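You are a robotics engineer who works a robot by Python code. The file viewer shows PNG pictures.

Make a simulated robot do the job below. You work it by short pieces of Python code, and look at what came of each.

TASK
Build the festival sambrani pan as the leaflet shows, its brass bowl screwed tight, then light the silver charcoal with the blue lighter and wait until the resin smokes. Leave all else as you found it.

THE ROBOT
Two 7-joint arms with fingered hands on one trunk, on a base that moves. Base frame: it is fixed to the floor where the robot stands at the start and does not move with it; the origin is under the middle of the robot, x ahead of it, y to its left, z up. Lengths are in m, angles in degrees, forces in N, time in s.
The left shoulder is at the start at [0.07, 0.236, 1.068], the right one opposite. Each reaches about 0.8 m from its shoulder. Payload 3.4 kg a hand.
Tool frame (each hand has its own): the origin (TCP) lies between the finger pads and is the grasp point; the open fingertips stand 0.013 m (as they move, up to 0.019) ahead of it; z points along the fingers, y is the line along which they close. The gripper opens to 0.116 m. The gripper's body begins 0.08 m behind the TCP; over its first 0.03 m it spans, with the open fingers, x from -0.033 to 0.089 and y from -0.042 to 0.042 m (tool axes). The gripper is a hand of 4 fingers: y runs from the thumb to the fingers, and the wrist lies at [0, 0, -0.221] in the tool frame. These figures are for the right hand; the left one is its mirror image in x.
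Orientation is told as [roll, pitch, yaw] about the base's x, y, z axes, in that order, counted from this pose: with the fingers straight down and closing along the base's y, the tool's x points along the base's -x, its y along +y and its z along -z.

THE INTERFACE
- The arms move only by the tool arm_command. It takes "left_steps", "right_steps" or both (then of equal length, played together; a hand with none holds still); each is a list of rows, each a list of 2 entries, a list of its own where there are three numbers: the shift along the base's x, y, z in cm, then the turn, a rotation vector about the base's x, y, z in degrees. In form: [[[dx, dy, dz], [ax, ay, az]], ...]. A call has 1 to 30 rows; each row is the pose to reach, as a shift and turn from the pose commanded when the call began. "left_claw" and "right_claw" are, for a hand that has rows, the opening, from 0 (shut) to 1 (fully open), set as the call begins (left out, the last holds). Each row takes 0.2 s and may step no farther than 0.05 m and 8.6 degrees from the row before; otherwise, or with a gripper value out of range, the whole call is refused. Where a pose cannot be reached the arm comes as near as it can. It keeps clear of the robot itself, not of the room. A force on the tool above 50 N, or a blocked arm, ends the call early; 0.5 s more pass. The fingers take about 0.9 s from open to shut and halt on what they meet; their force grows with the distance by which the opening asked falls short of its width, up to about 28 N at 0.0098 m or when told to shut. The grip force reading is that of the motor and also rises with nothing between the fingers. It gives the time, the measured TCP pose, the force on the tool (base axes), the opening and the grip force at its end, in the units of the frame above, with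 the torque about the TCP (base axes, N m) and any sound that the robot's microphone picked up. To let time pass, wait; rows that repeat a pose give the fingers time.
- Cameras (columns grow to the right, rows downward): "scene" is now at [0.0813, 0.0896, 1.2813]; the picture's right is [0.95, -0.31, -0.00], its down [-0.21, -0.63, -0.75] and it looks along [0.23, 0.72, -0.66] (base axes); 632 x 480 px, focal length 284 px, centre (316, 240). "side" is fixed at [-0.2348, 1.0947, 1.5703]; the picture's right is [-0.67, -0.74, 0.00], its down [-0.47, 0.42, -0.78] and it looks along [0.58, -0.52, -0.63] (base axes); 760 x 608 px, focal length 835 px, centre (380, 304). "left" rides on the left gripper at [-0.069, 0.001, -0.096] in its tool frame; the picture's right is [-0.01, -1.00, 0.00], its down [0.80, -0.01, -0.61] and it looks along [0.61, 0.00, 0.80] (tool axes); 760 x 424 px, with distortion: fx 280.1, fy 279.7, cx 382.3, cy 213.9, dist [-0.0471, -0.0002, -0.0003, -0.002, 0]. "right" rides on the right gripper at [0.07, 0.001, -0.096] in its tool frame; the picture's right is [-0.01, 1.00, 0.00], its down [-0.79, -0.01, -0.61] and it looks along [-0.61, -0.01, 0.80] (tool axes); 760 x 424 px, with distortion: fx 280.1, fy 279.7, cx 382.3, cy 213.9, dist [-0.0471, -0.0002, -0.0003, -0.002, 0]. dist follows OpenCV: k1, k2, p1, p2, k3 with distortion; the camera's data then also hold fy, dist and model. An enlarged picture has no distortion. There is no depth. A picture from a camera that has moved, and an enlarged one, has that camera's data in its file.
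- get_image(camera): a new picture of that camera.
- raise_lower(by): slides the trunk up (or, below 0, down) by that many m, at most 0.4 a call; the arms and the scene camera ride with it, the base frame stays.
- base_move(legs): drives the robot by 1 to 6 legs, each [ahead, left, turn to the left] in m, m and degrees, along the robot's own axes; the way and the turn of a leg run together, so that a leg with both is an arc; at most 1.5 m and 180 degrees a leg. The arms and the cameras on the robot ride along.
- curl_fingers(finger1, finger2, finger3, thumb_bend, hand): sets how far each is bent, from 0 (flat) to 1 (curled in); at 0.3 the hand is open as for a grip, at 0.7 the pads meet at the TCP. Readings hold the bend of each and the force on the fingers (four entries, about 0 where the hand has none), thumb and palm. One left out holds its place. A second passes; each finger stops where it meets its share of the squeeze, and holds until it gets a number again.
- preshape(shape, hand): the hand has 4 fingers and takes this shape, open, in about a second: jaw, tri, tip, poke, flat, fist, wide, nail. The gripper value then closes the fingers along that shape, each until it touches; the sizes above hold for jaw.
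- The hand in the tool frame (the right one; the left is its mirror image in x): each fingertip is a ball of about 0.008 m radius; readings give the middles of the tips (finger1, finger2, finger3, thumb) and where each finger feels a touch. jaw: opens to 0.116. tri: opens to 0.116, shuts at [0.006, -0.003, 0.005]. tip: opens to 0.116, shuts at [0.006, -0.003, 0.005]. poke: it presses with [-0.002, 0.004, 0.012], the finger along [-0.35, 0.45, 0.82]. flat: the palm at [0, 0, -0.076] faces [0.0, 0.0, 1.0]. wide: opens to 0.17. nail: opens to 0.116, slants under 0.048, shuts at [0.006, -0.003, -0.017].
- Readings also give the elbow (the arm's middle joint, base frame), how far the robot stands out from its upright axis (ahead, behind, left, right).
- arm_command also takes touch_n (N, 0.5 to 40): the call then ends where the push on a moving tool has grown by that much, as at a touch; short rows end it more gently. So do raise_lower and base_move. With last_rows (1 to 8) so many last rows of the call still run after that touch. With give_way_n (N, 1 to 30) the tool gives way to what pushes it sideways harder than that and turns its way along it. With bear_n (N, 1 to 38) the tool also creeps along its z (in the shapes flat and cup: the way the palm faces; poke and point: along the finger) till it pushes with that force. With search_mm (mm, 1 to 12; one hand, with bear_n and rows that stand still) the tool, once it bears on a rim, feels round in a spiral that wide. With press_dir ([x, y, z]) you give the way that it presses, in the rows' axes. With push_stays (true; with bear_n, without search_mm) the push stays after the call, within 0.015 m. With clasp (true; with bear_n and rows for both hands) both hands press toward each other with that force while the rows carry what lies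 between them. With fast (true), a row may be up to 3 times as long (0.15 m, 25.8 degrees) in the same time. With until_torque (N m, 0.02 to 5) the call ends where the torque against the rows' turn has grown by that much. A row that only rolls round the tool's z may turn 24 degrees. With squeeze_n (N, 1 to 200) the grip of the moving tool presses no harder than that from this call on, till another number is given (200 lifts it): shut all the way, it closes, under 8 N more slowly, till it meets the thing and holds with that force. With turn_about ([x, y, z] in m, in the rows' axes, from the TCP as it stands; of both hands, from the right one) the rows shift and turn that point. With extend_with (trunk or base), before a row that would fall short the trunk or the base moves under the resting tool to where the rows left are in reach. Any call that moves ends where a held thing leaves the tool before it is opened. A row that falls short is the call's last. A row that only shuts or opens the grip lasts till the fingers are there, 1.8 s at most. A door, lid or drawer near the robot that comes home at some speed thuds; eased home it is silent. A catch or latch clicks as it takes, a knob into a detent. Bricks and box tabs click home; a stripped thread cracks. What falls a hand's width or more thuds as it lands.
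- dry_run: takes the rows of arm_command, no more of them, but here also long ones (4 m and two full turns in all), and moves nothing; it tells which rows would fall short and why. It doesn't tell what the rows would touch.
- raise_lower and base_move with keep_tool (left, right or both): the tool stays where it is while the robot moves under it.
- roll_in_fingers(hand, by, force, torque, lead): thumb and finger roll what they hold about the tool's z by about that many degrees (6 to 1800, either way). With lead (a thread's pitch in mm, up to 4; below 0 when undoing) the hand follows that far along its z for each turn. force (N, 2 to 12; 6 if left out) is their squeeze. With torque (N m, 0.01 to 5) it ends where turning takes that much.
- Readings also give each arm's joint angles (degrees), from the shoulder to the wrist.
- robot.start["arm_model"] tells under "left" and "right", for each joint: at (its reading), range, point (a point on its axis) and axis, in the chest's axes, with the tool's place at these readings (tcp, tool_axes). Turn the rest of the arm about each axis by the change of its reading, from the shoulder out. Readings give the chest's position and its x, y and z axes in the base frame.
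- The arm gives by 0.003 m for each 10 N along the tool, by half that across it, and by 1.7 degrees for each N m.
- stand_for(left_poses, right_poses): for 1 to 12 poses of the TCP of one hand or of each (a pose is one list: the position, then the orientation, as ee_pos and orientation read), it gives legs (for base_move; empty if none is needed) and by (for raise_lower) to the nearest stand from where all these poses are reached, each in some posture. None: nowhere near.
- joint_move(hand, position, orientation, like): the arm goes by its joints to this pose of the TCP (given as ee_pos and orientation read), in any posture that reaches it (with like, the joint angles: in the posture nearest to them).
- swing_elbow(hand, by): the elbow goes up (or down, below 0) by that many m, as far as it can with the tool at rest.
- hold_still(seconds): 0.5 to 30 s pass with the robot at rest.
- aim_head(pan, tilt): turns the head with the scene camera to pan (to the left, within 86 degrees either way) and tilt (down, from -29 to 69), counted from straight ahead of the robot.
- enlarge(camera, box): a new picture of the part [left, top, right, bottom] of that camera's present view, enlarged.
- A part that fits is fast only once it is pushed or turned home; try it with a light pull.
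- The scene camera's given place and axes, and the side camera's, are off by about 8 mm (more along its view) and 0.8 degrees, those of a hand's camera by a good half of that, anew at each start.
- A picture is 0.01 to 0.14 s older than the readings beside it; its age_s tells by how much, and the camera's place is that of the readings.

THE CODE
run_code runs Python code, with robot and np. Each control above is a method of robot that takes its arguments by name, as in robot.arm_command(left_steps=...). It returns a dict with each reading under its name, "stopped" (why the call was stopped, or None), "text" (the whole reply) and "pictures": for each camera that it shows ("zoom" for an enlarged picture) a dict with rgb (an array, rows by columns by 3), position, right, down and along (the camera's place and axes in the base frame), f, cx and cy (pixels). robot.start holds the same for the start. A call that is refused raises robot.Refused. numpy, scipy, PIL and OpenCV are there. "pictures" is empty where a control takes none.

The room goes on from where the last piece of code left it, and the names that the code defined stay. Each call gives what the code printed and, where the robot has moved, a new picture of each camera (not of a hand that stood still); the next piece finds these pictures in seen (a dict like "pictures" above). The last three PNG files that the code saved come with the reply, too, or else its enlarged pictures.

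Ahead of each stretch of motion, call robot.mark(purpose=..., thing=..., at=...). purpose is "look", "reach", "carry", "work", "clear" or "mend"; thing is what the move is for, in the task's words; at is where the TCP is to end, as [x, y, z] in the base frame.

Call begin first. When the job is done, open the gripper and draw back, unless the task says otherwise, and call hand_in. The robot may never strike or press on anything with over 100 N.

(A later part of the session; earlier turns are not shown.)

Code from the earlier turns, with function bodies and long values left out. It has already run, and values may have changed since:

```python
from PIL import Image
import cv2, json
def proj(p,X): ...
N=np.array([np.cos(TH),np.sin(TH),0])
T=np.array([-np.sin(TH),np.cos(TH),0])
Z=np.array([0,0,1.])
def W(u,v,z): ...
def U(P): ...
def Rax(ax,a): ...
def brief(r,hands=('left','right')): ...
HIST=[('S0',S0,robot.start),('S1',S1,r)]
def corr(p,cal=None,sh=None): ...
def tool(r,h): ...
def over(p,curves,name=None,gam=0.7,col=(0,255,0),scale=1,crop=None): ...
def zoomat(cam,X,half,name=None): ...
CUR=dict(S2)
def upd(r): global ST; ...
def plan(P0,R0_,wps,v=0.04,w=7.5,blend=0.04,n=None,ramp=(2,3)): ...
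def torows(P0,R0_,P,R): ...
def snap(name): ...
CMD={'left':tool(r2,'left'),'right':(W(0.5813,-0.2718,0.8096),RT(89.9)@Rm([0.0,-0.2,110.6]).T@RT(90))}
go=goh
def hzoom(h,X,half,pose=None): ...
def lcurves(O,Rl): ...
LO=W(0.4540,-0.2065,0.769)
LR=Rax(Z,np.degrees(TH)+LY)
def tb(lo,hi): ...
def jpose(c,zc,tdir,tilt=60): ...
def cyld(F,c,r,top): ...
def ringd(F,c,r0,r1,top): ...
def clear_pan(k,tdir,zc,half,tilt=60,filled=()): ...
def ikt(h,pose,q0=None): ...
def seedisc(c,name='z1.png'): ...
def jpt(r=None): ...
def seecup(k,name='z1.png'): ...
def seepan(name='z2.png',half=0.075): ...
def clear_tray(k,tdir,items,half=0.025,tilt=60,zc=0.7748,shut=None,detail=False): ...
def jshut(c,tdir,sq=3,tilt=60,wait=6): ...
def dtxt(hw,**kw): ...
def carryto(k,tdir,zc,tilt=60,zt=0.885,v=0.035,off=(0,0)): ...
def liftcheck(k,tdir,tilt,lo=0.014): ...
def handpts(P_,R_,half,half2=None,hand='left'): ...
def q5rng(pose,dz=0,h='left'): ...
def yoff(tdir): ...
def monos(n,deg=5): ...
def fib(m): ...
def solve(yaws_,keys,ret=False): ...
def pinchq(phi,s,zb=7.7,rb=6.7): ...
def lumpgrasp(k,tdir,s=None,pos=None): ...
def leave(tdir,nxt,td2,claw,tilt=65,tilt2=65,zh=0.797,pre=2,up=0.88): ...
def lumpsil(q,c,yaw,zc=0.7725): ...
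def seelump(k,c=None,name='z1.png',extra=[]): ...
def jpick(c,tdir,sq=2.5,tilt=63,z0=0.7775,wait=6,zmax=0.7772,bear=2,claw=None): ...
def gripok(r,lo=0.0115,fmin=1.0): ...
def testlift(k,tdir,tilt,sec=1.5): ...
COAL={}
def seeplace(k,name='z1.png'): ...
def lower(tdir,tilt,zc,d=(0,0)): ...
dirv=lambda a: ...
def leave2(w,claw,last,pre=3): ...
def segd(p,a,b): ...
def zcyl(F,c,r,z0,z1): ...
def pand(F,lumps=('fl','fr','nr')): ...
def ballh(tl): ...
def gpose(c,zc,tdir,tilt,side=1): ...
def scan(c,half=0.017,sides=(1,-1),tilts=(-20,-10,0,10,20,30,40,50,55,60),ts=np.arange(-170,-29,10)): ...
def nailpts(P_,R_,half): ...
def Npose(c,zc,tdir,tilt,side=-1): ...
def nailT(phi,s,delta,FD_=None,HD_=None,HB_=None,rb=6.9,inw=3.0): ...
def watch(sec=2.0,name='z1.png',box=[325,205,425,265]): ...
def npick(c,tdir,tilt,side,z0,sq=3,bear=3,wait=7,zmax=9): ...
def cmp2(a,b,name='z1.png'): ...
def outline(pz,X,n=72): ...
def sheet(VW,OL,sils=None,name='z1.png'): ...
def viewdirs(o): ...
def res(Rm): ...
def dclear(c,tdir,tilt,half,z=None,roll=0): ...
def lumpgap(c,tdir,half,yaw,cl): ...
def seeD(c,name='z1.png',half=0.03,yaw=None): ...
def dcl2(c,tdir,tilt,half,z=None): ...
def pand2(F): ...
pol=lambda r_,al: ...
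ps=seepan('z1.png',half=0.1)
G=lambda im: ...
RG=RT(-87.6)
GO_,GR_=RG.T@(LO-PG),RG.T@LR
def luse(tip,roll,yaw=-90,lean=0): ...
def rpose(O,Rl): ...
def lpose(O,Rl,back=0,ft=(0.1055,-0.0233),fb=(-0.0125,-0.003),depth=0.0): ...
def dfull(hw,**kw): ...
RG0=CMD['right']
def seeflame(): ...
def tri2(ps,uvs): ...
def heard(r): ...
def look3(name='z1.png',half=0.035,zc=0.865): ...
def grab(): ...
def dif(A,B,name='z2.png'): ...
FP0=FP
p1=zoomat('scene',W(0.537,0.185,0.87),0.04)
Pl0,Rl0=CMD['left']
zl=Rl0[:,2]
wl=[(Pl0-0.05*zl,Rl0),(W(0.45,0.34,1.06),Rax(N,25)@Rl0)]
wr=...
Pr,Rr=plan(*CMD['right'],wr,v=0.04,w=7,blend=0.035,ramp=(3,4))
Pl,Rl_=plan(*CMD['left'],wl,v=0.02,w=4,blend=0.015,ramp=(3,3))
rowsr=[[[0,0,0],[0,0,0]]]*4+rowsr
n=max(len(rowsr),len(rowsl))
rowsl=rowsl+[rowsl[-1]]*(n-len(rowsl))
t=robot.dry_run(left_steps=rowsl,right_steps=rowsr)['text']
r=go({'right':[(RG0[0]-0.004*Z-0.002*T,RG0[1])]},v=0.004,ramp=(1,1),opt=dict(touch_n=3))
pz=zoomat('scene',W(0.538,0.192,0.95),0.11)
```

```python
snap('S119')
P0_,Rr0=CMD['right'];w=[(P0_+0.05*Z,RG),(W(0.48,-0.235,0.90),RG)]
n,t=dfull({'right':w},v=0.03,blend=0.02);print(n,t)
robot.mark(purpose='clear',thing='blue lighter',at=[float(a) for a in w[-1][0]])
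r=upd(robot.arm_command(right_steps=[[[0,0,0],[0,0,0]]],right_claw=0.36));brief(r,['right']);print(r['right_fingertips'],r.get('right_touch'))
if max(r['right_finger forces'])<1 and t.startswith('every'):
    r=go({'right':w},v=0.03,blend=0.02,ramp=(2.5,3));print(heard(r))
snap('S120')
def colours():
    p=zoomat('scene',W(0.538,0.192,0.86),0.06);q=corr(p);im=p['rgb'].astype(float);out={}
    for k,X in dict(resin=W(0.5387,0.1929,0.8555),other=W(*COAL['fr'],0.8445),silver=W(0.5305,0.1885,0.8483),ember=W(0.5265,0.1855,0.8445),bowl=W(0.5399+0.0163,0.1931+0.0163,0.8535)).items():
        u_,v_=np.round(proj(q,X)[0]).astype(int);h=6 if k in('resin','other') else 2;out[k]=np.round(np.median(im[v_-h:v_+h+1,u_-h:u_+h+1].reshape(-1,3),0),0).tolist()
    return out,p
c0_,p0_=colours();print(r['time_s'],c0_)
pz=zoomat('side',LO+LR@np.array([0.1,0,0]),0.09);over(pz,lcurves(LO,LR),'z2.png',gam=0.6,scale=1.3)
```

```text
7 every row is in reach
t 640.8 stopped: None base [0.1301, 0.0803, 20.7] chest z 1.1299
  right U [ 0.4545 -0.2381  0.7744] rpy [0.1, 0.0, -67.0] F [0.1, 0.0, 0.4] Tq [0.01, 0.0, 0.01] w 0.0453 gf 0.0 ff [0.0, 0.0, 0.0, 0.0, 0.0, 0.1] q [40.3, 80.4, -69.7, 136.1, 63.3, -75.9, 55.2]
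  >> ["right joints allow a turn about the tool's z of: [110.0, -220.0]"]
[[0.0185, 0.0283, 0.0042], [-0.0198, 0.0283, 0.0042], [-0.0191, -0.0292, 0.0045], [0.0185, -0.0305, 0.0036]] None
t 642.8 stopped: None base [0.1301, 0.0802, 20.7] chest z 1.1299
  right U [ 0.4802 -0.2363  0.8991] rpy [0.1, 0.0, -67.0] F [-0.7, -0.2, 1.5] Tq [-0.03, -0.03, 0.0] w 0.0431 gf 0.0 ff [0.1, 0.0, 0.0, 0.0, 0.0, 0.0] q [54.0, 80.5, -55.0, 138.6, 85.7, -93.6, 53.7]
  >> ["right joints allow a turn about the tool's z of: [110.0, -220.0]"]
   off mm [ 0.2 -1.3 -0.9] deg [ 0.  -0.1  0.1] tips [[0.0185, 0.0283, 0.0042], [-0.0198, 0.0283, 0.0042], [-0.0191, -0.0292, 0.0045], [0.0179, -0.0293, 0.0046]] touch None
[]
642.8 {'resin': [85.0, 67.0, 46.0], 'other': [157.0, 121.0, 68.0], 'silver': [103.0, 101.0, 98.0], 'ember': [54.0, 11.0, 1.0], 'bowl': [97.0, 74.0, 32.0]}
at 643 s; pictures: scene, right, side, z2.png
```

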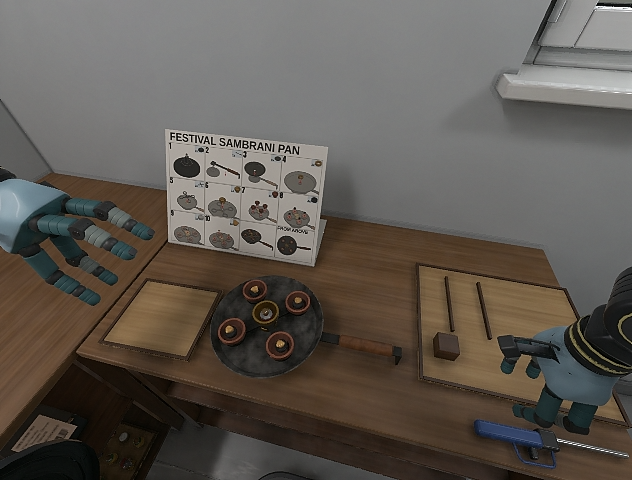

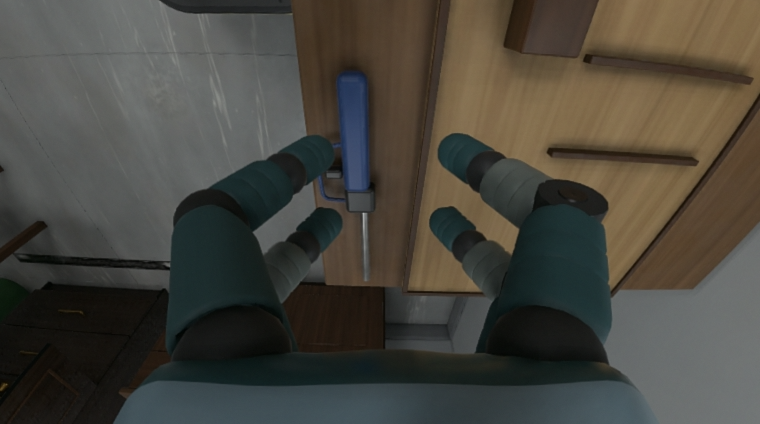

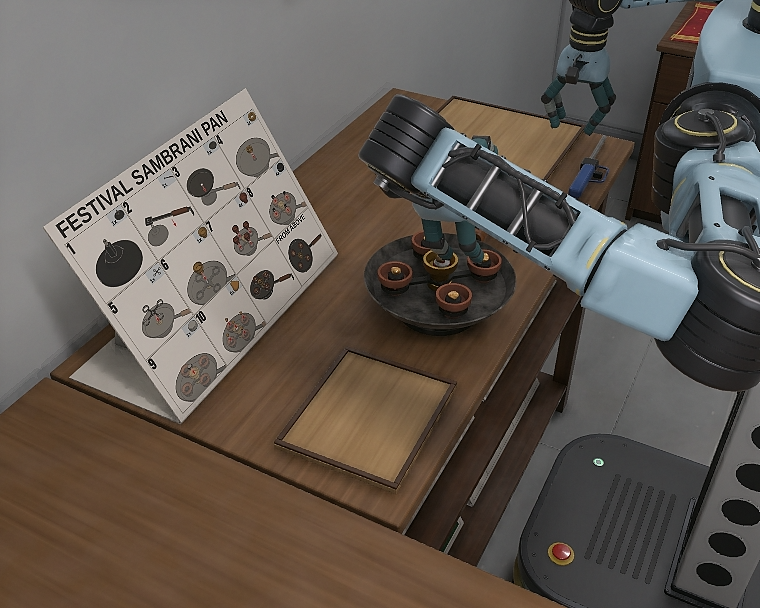

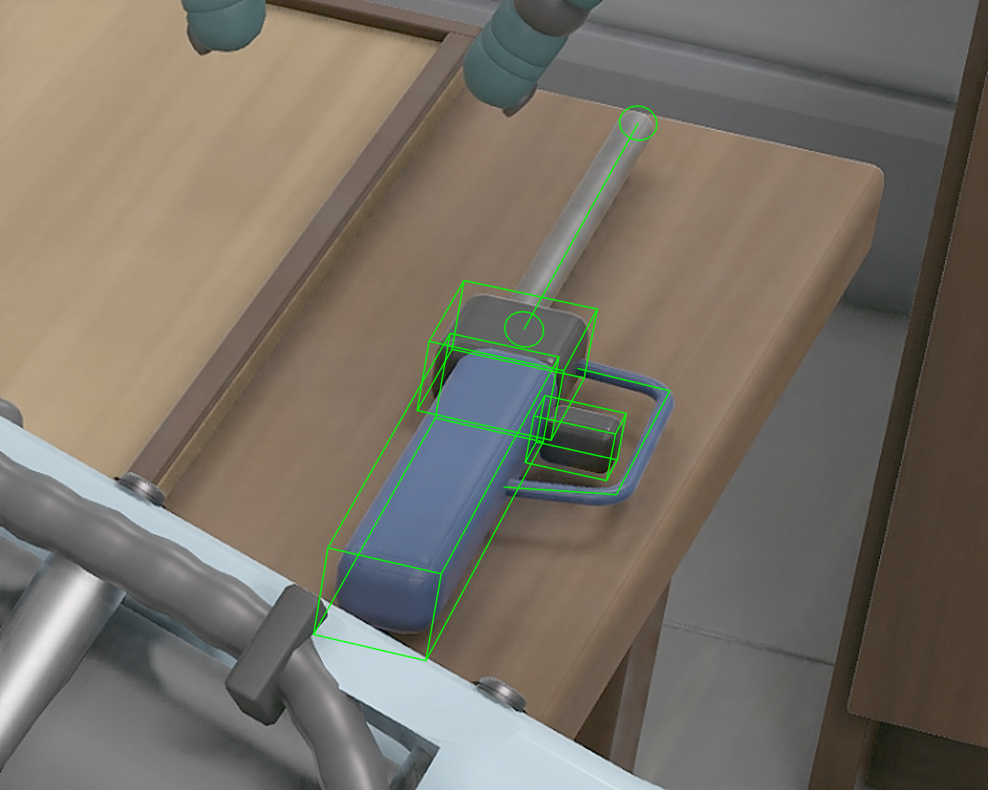

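```python
def grab2(): return [zoomat('scene',W(0.538,0.192,0.92),0.09)['rgb'],hzoom('left',W(0.538,0.192,0.91),0.06)['rgb']]
g0=grab2()
r=upd(robot.hold_still(seconds=30));c1_,p1_=colours();print(r['time_s'],heard(r),c1_)
g1=grab2();dif(g0,g1,'z2.png')
Image.fromarray(np.hstack([cv2.resize((255*(g/255.)**0.7).astype(np.uint8),(int(520*g.shape[1]/g.shape[0]),520)) for g in g1])).save('z1.png')
```

```text
672.8 [] {'resin': [85.0, 67.0, 46.0], 'other': [158.0, 121.0, 69.0], 'silver': [101.0, 99.0, 96.0], 'ember': [54.0, 11.0, 2.0], 'bowl': [94.0, 72.0, 31.0]}
at 673 s; pictures: scene, side, z2.png, z1.png
```

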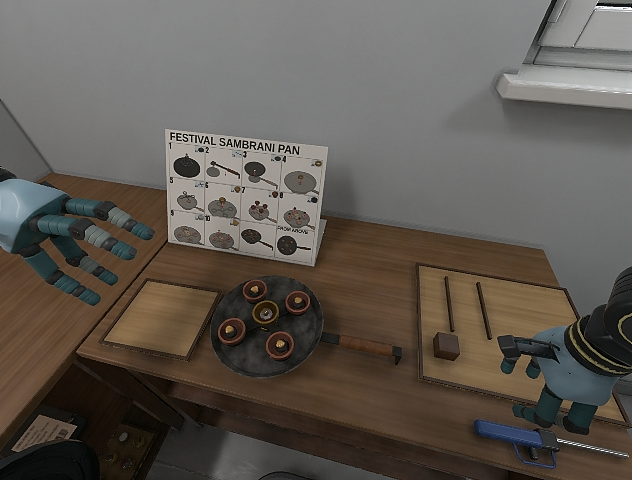

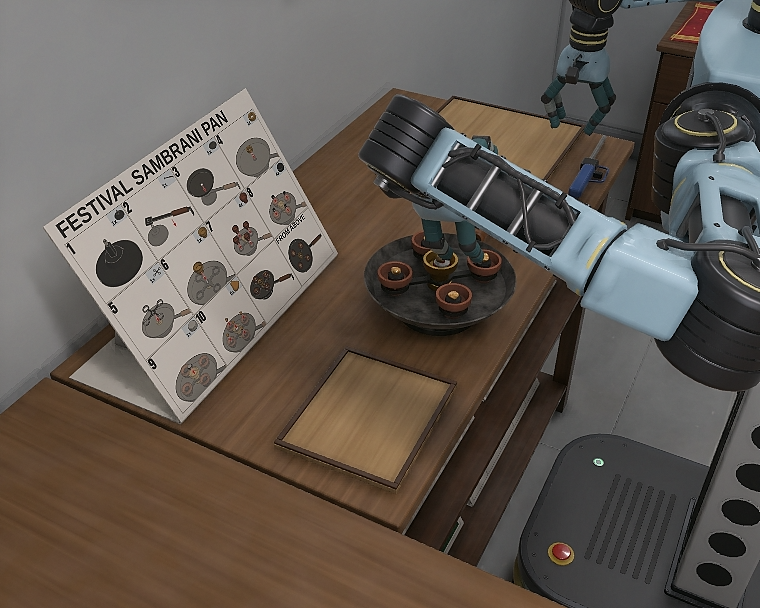

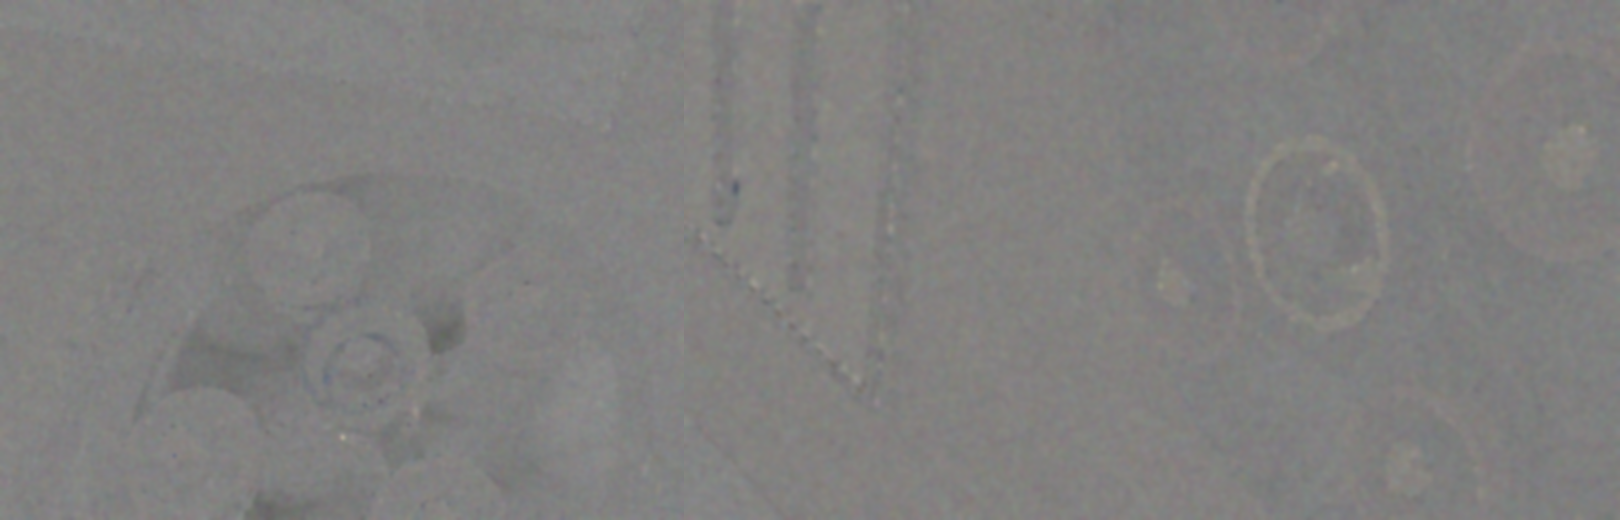

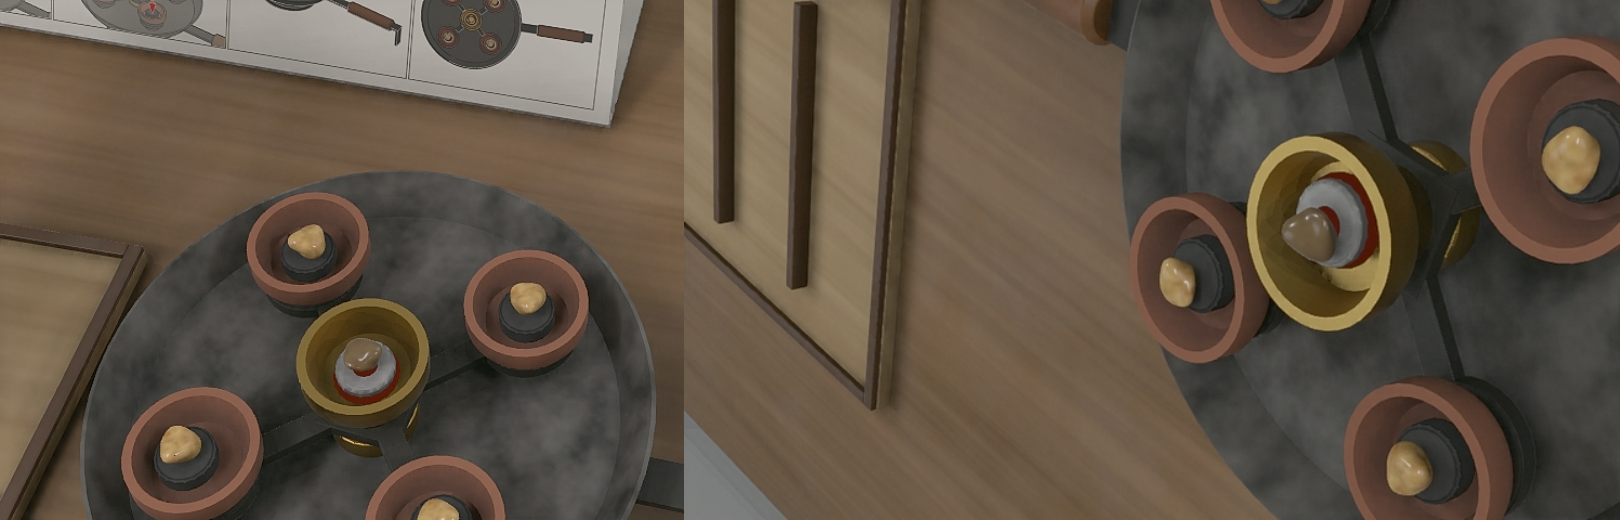

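```python
snap('S121')
now=zoomat('scene',W(0.54,0.19,0.84),0.1)
def align(a,b,mask=None):
    g=lambda im:cv2.GaussianBlur(cv2.cvtColor(im,cv2.COLOR_RGB2GRAY).astype(np.float32),(0,0),1.5)
    Hm=np.eye(2,3,dtype=np.float32);_,Hm=cv2.findTransformECC(g(a),g(b),Hm,cv2.MOTION_AFFINE,(3,200,1e-6),mask,5)
    return cv2.warpAffine(b,Hm,a.shape[1::-1],flags=cv2.INTER_LINEAR+cv2.WARP_INVERSE_MAP)
m=np.zeros(ps['rgb'].shape[:2],np.uint8);m[20:460,190:600]=1
b=align(ps['rgb'],now['rgb'],m);A=cv2.GaussianBlur(ps['rgb'].astype(np.float32),(0,0),1.5);B=cv2.GaussianBlur(b.astype(np.float32),(0,0),1.5)
B*=np.median(A[m>0])/np.median(B[m>0]);Image.fromarray(np.clip(128+5*(B-A),0,255).astype(np.uint8)).resize((1264,960),Image.BICUBIC).save('z1.png')
H_={h[0]:h for h in HIST};a=H_['S109'][1]['scene']['rgb'];b=CUR['scene']['rgb']
m=np.zeros(a.shape[:2],np.uint8);m[130:380,240:340]=1;b=align(a,b,m)
A=cv2.GaussianBlur(a.astype(np.float32),(0,0),0.8);B=cv2.GaussianBlur(b.astype(np.float32),(0,0),0.8);B*=np.median(A[m>0])/np.median(B[m>0])
D=np.clip(128+5*(B-A),0,255).astype(np.uint8)[100:390,180:380];Image.fromarray(np.hstack([D,(255*(b[100:390,180:380]/255.)**0.7).astype(np.uint8)])).resize((1400,1015),Image.BICUBIC).save('z2.png')
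```

```text
at 673 s; pictures: z1.png, z2.png
```

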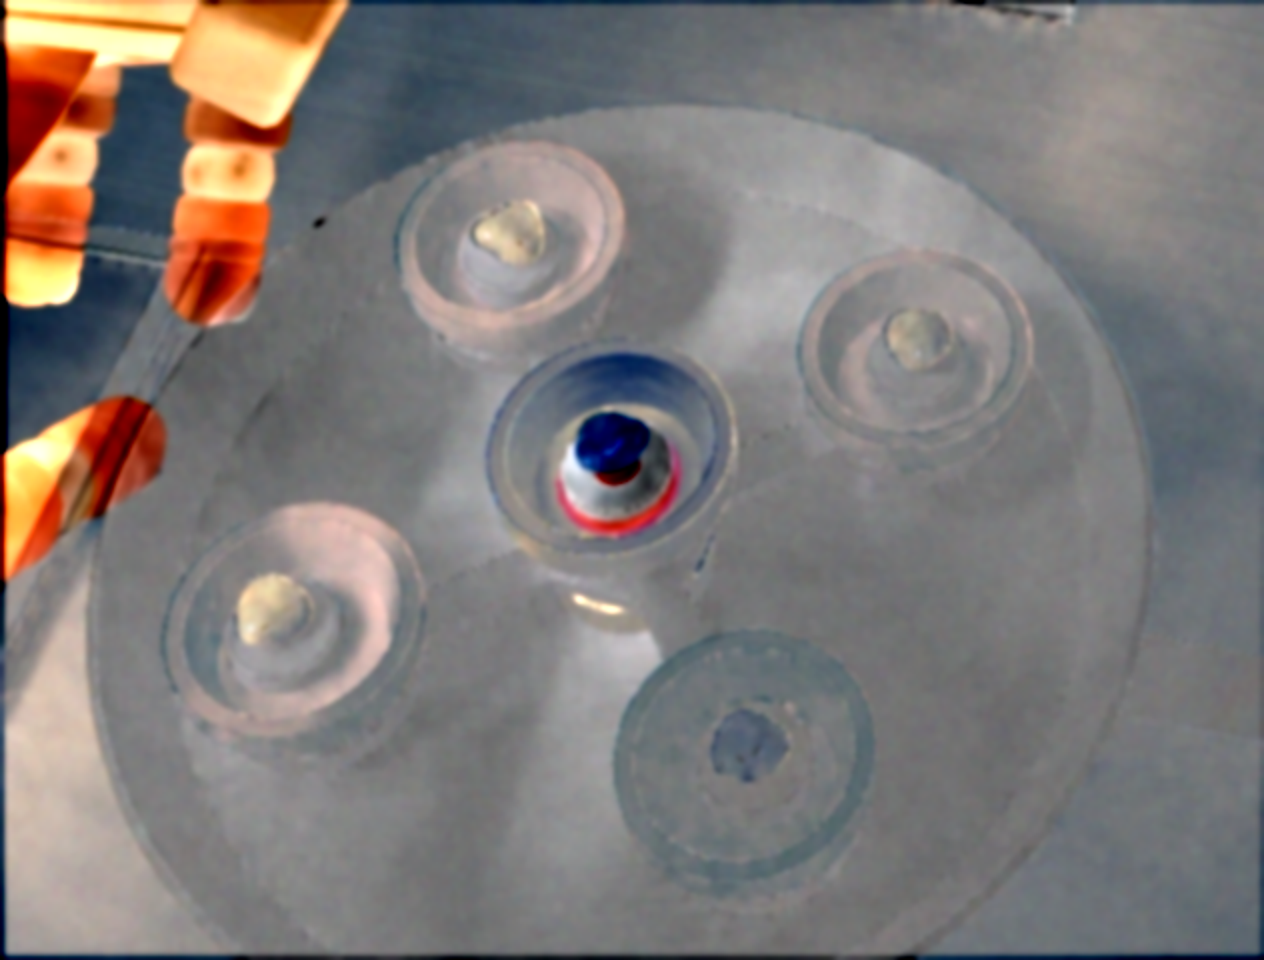

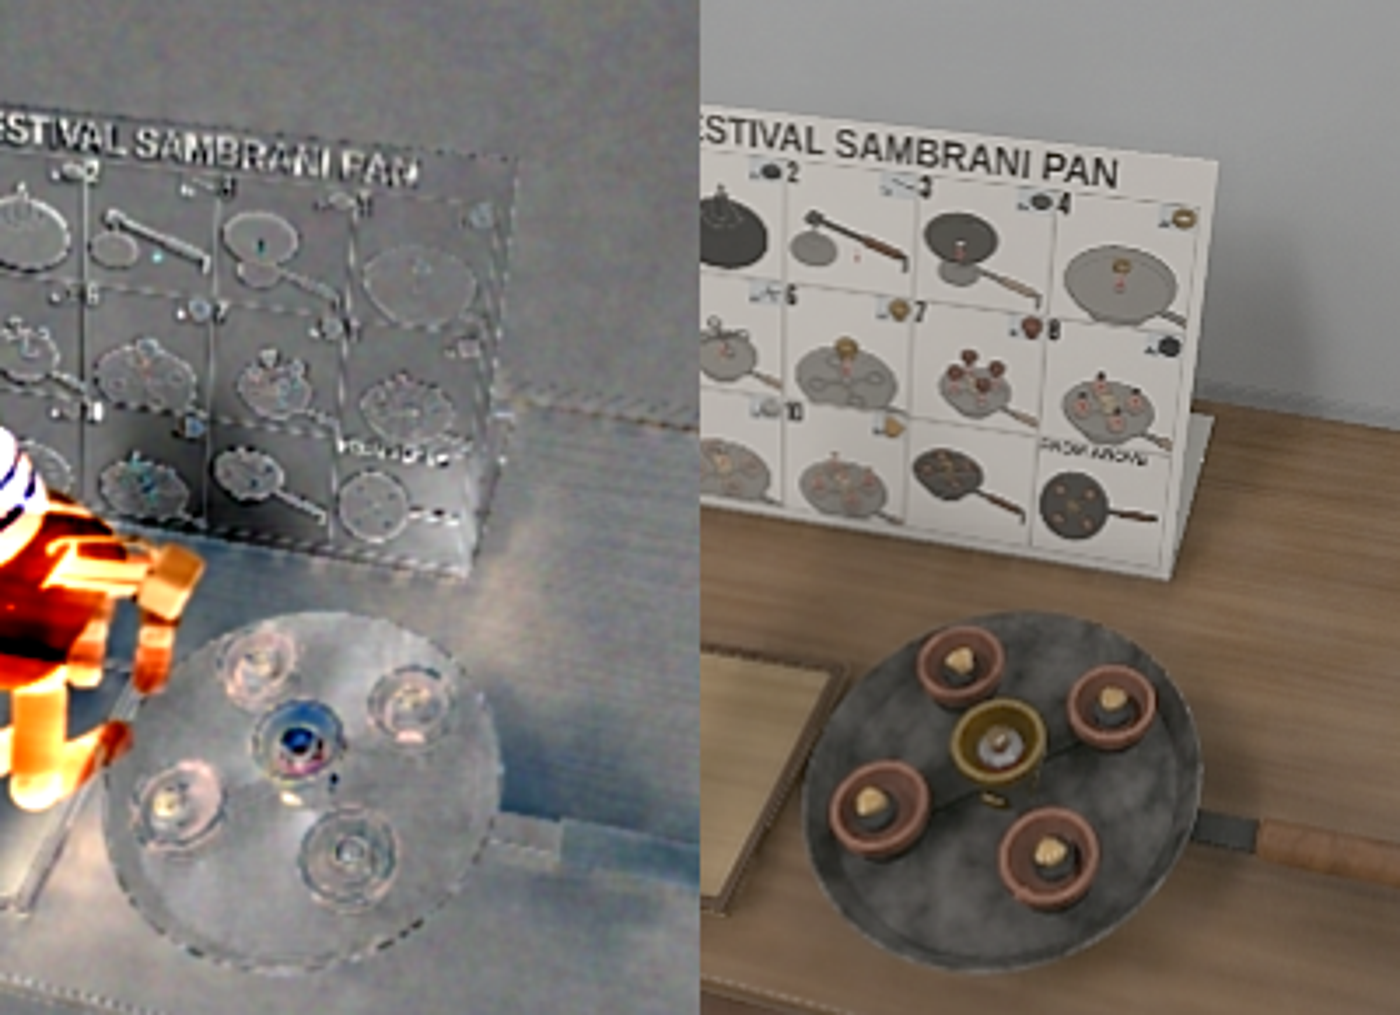

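```python
g0=grab2()
for i in range(2):
    r=upd(robot.hold_still(seconds=30));c1_,p1_=colours();print(r['time_s'],heard(r),c1_)
    g1=grab2();dif(g0,g1,'z%d.png'%(i+2))
Image.fromarray(np.hstack([cv2.resize((255*(g/255.)**0.7).astype(np.uint8),(int(520*g.shape[1]/g.shape[0]),520)) for g in g1])).save('z1.png')
```

```text
702.8 [] {'resin': [71.0, 57.0, 43.0], 'other': [157.0, 121.0, 68.0], 'silver': [99.0, 97.0, 95.0], 'ember': [54.0, 11.0, 2.0], 'bowl': [97.0, 74.0, 32.0]}
732.8 [] {'resin': [71.0, 58.0, 42.0], 'other': [157.0, 121.0, 68.0], 'silver': [97.0, 96.0, 94.0], 'ember': [54.0, 11.0, 2.0], 'bowl': [95.0, 72.0, 31.0]}
at 733 s; pictures: scene, side, z2.png, z3.png, z1.png
```

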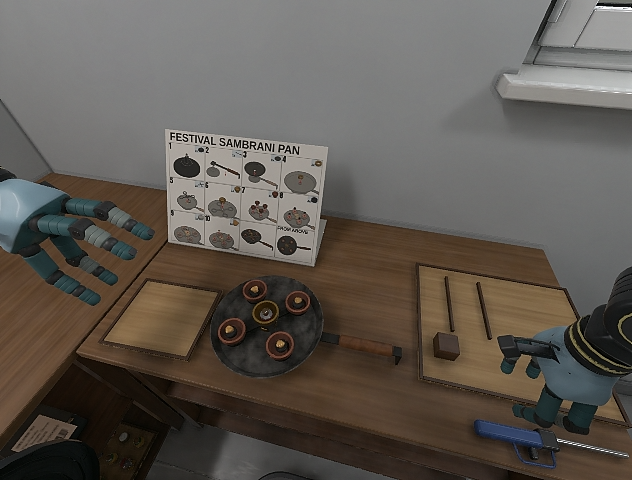

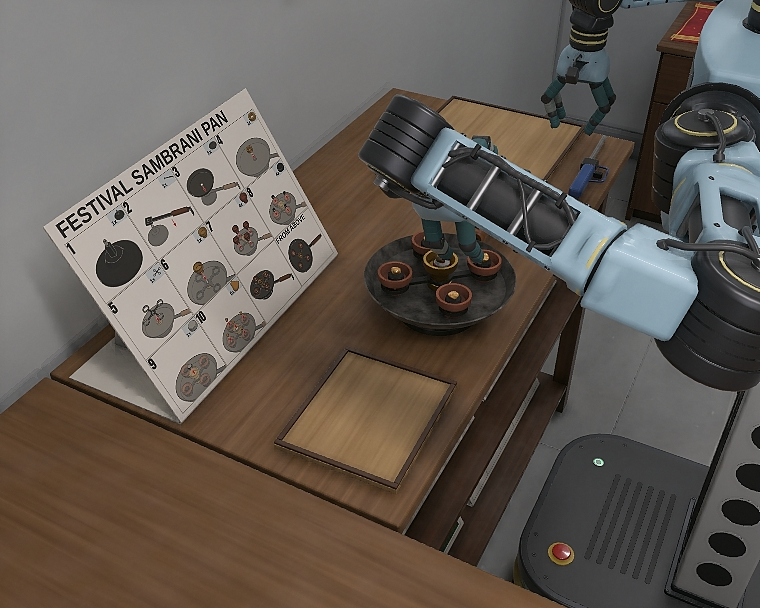

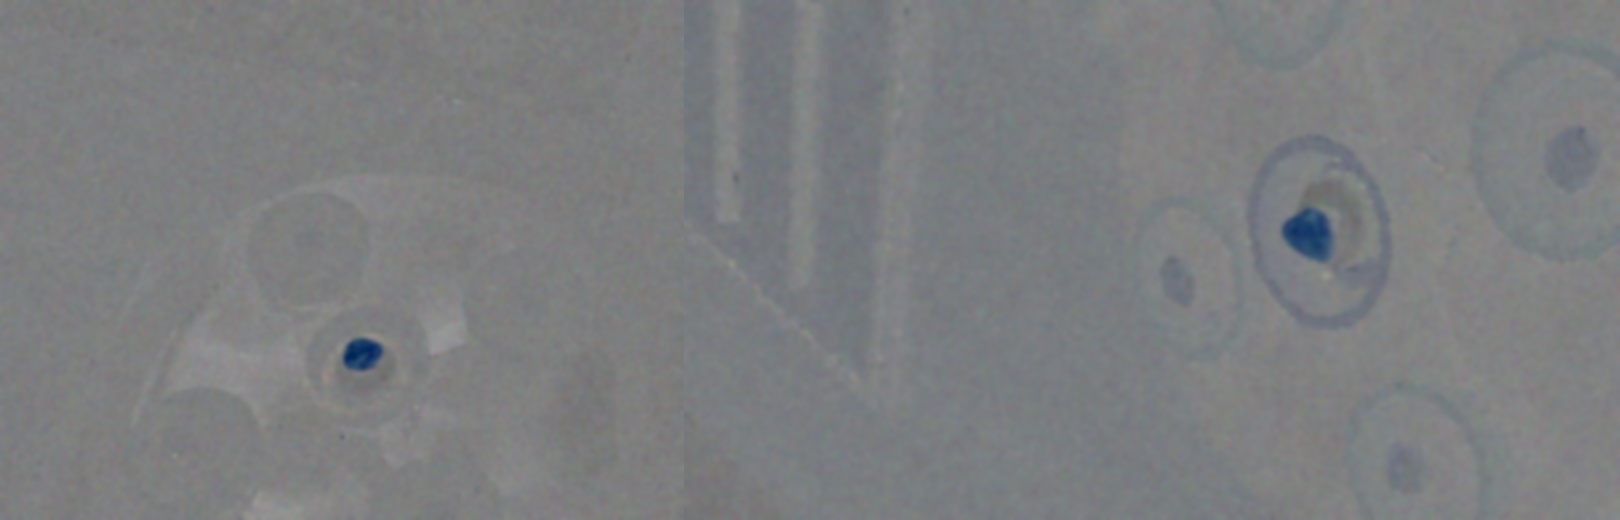

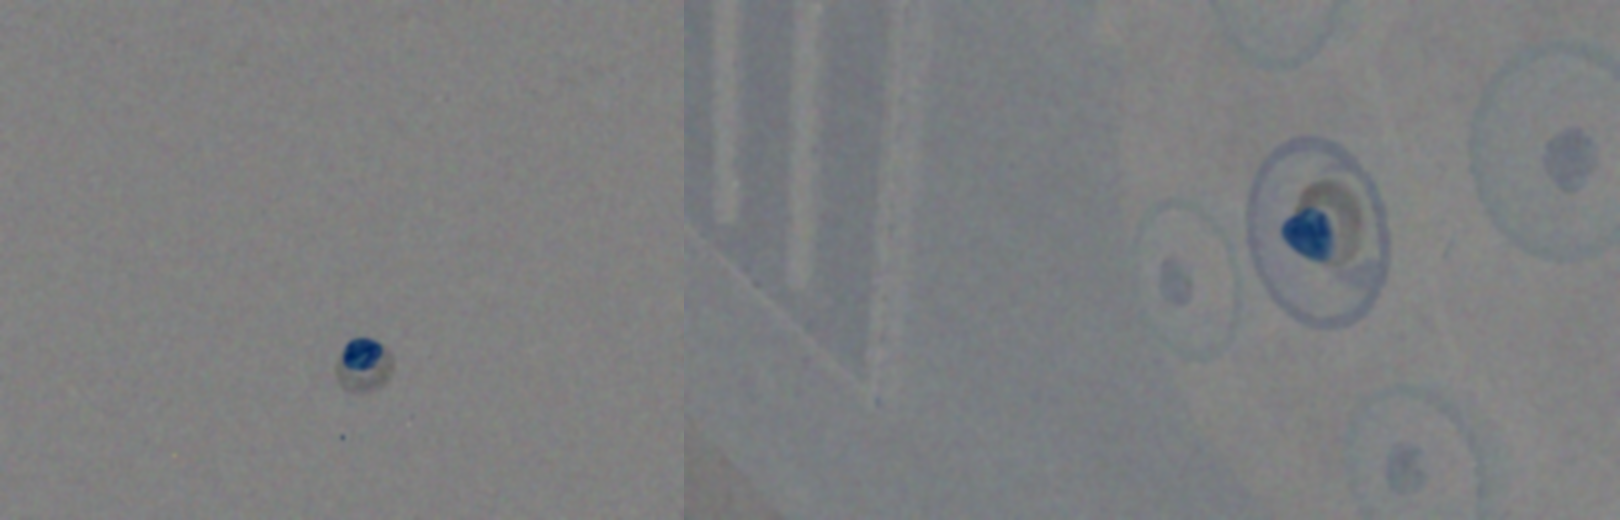

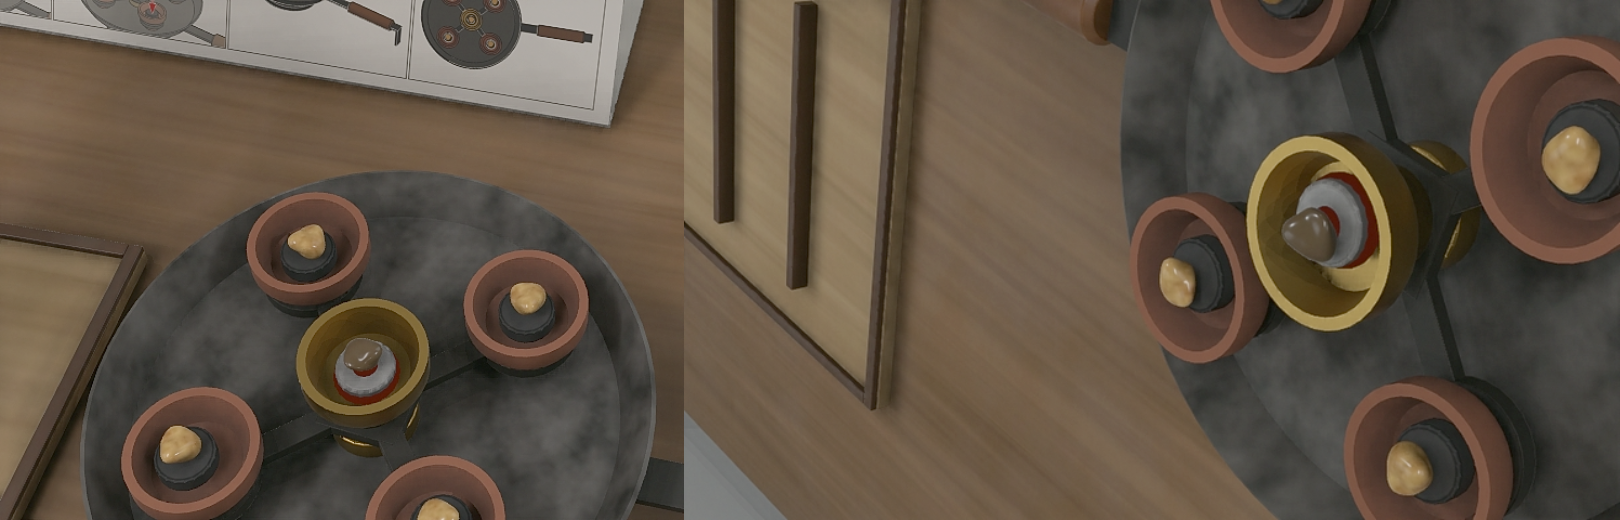

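```python
snap('S122')
def samp(p,X,h):
    q=corr(p);u_,v_=np.round(proj(q,X)[0]).astype(int);im=p['rgb'].astype(float);return np.median(im[v_-h:v_+h+1,u_-h:u_+h+1].reshape(-1,3),0).round().tolist()
XR,XO=W(0.5387,0.1929,0.8555),W(*COAL['nr'],0.8445)
for nm,cur,st in HIST[-16:]:
    print(nm,st['time_s'],'scene',samp(cur['scene'],XR,1),samp(cur['scene'],XO,1),'side',samp(cur['side'],XR,1))
print('zoom 536',samp(ps,XR,4),'553',samp(FP0[0],XR+0.004*T,6),'632',samp(p1,XR,8),'643',samp(p0_,XR,6),'733',samp(p1_,XR,6))
```

```text
S107 535.9 scene [102.0, 79.0, 48.0] [153.0, 119.0, 76.0] side [121.0, 97.0, 66.0]
S108 537.8 scene [103.0, 78.0, 47.0] [154.0, 120.0, 77.0] side [122.0, 96.0, 67.0]
S109 539.4 scene [106.0, 82.0, 49.0] [153.0, 120.0, 78.0] side [123.0, 97.0, 65.0]
S110 545.7 scene [105.0, 79.0, 47.0] [153.0, 120.0, 78.0] side [122.0, 97.0, 64.0]
S111 547.1 scene [154.0, 119.0, 69.0] [147.0, 116.0, 68.0] side [167.0, 132.0, 84.0]
S112 548.5 scene [157.0, 120.0, 72.0] [152.0, 117.0, 69.0] side [167.0, 132.0, 83.0]
S113 550.8 scene [155.0, 120.0, 71.0] [148.0, 114.0, 66.0] side [165.0, 130.0, 84.0]
S114 552.5 scene [153.0, 112.0, 65.0] [149.0, 115.0, 67.0] side [201.0, 154.0, 95.0]
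S115 564.5 scene [89.0, 64.0, 41.0] [147.0, 114.0, 67.0] side [104.0, 74.0, 49.0]
S116 566.1 scene [89.0, 64.0, 41.0] [147.0, 114.0, 67.0] side [104.0, 74.0, 49.0]
S117 631.7 scene [86.0, 66.0, 45.0] [149.0, 116.0, 67.0] side [91.0, 72.0, 51.0]
S118 638.1 scene [76.0, 60.0, 42.0] [152.0, 117.0, 69.0] side [32.0, 39.0, 36.0]
S119 639.7 scene [78.0, 61.0, 42.0] [152.0, 118.0, 70.0] side [31.0, 35.0, 33.0]
S120 642.8 scene [78.0, 61.0, 42.0] [152.0, 118.0, 70.0] side [31.0, 35.0, 33.0]
S121 672.8 scene [75.0, 58.0, 41.0] [151.0, 116.0, 69.0] side [28.0, 38.0, 35.0]
S122 732.8 scene [62.0, 51.0, 39.0] [152.0, 117.0, 69.0] side [30.0, 38.0, 35.0]
zoom 536 [127.0, 94.0, 55.0] 553 [152.0, 116.0, 65.0] 632 [92.0, 74.0, 54.0] 643 [85.0, 67.0, 46.0] 733 [71.0, 58.0, 42.0]
at 733 s; pictures: none, as the robot has not moved
```

Request:
hand_in()

```text
Handed in.
```

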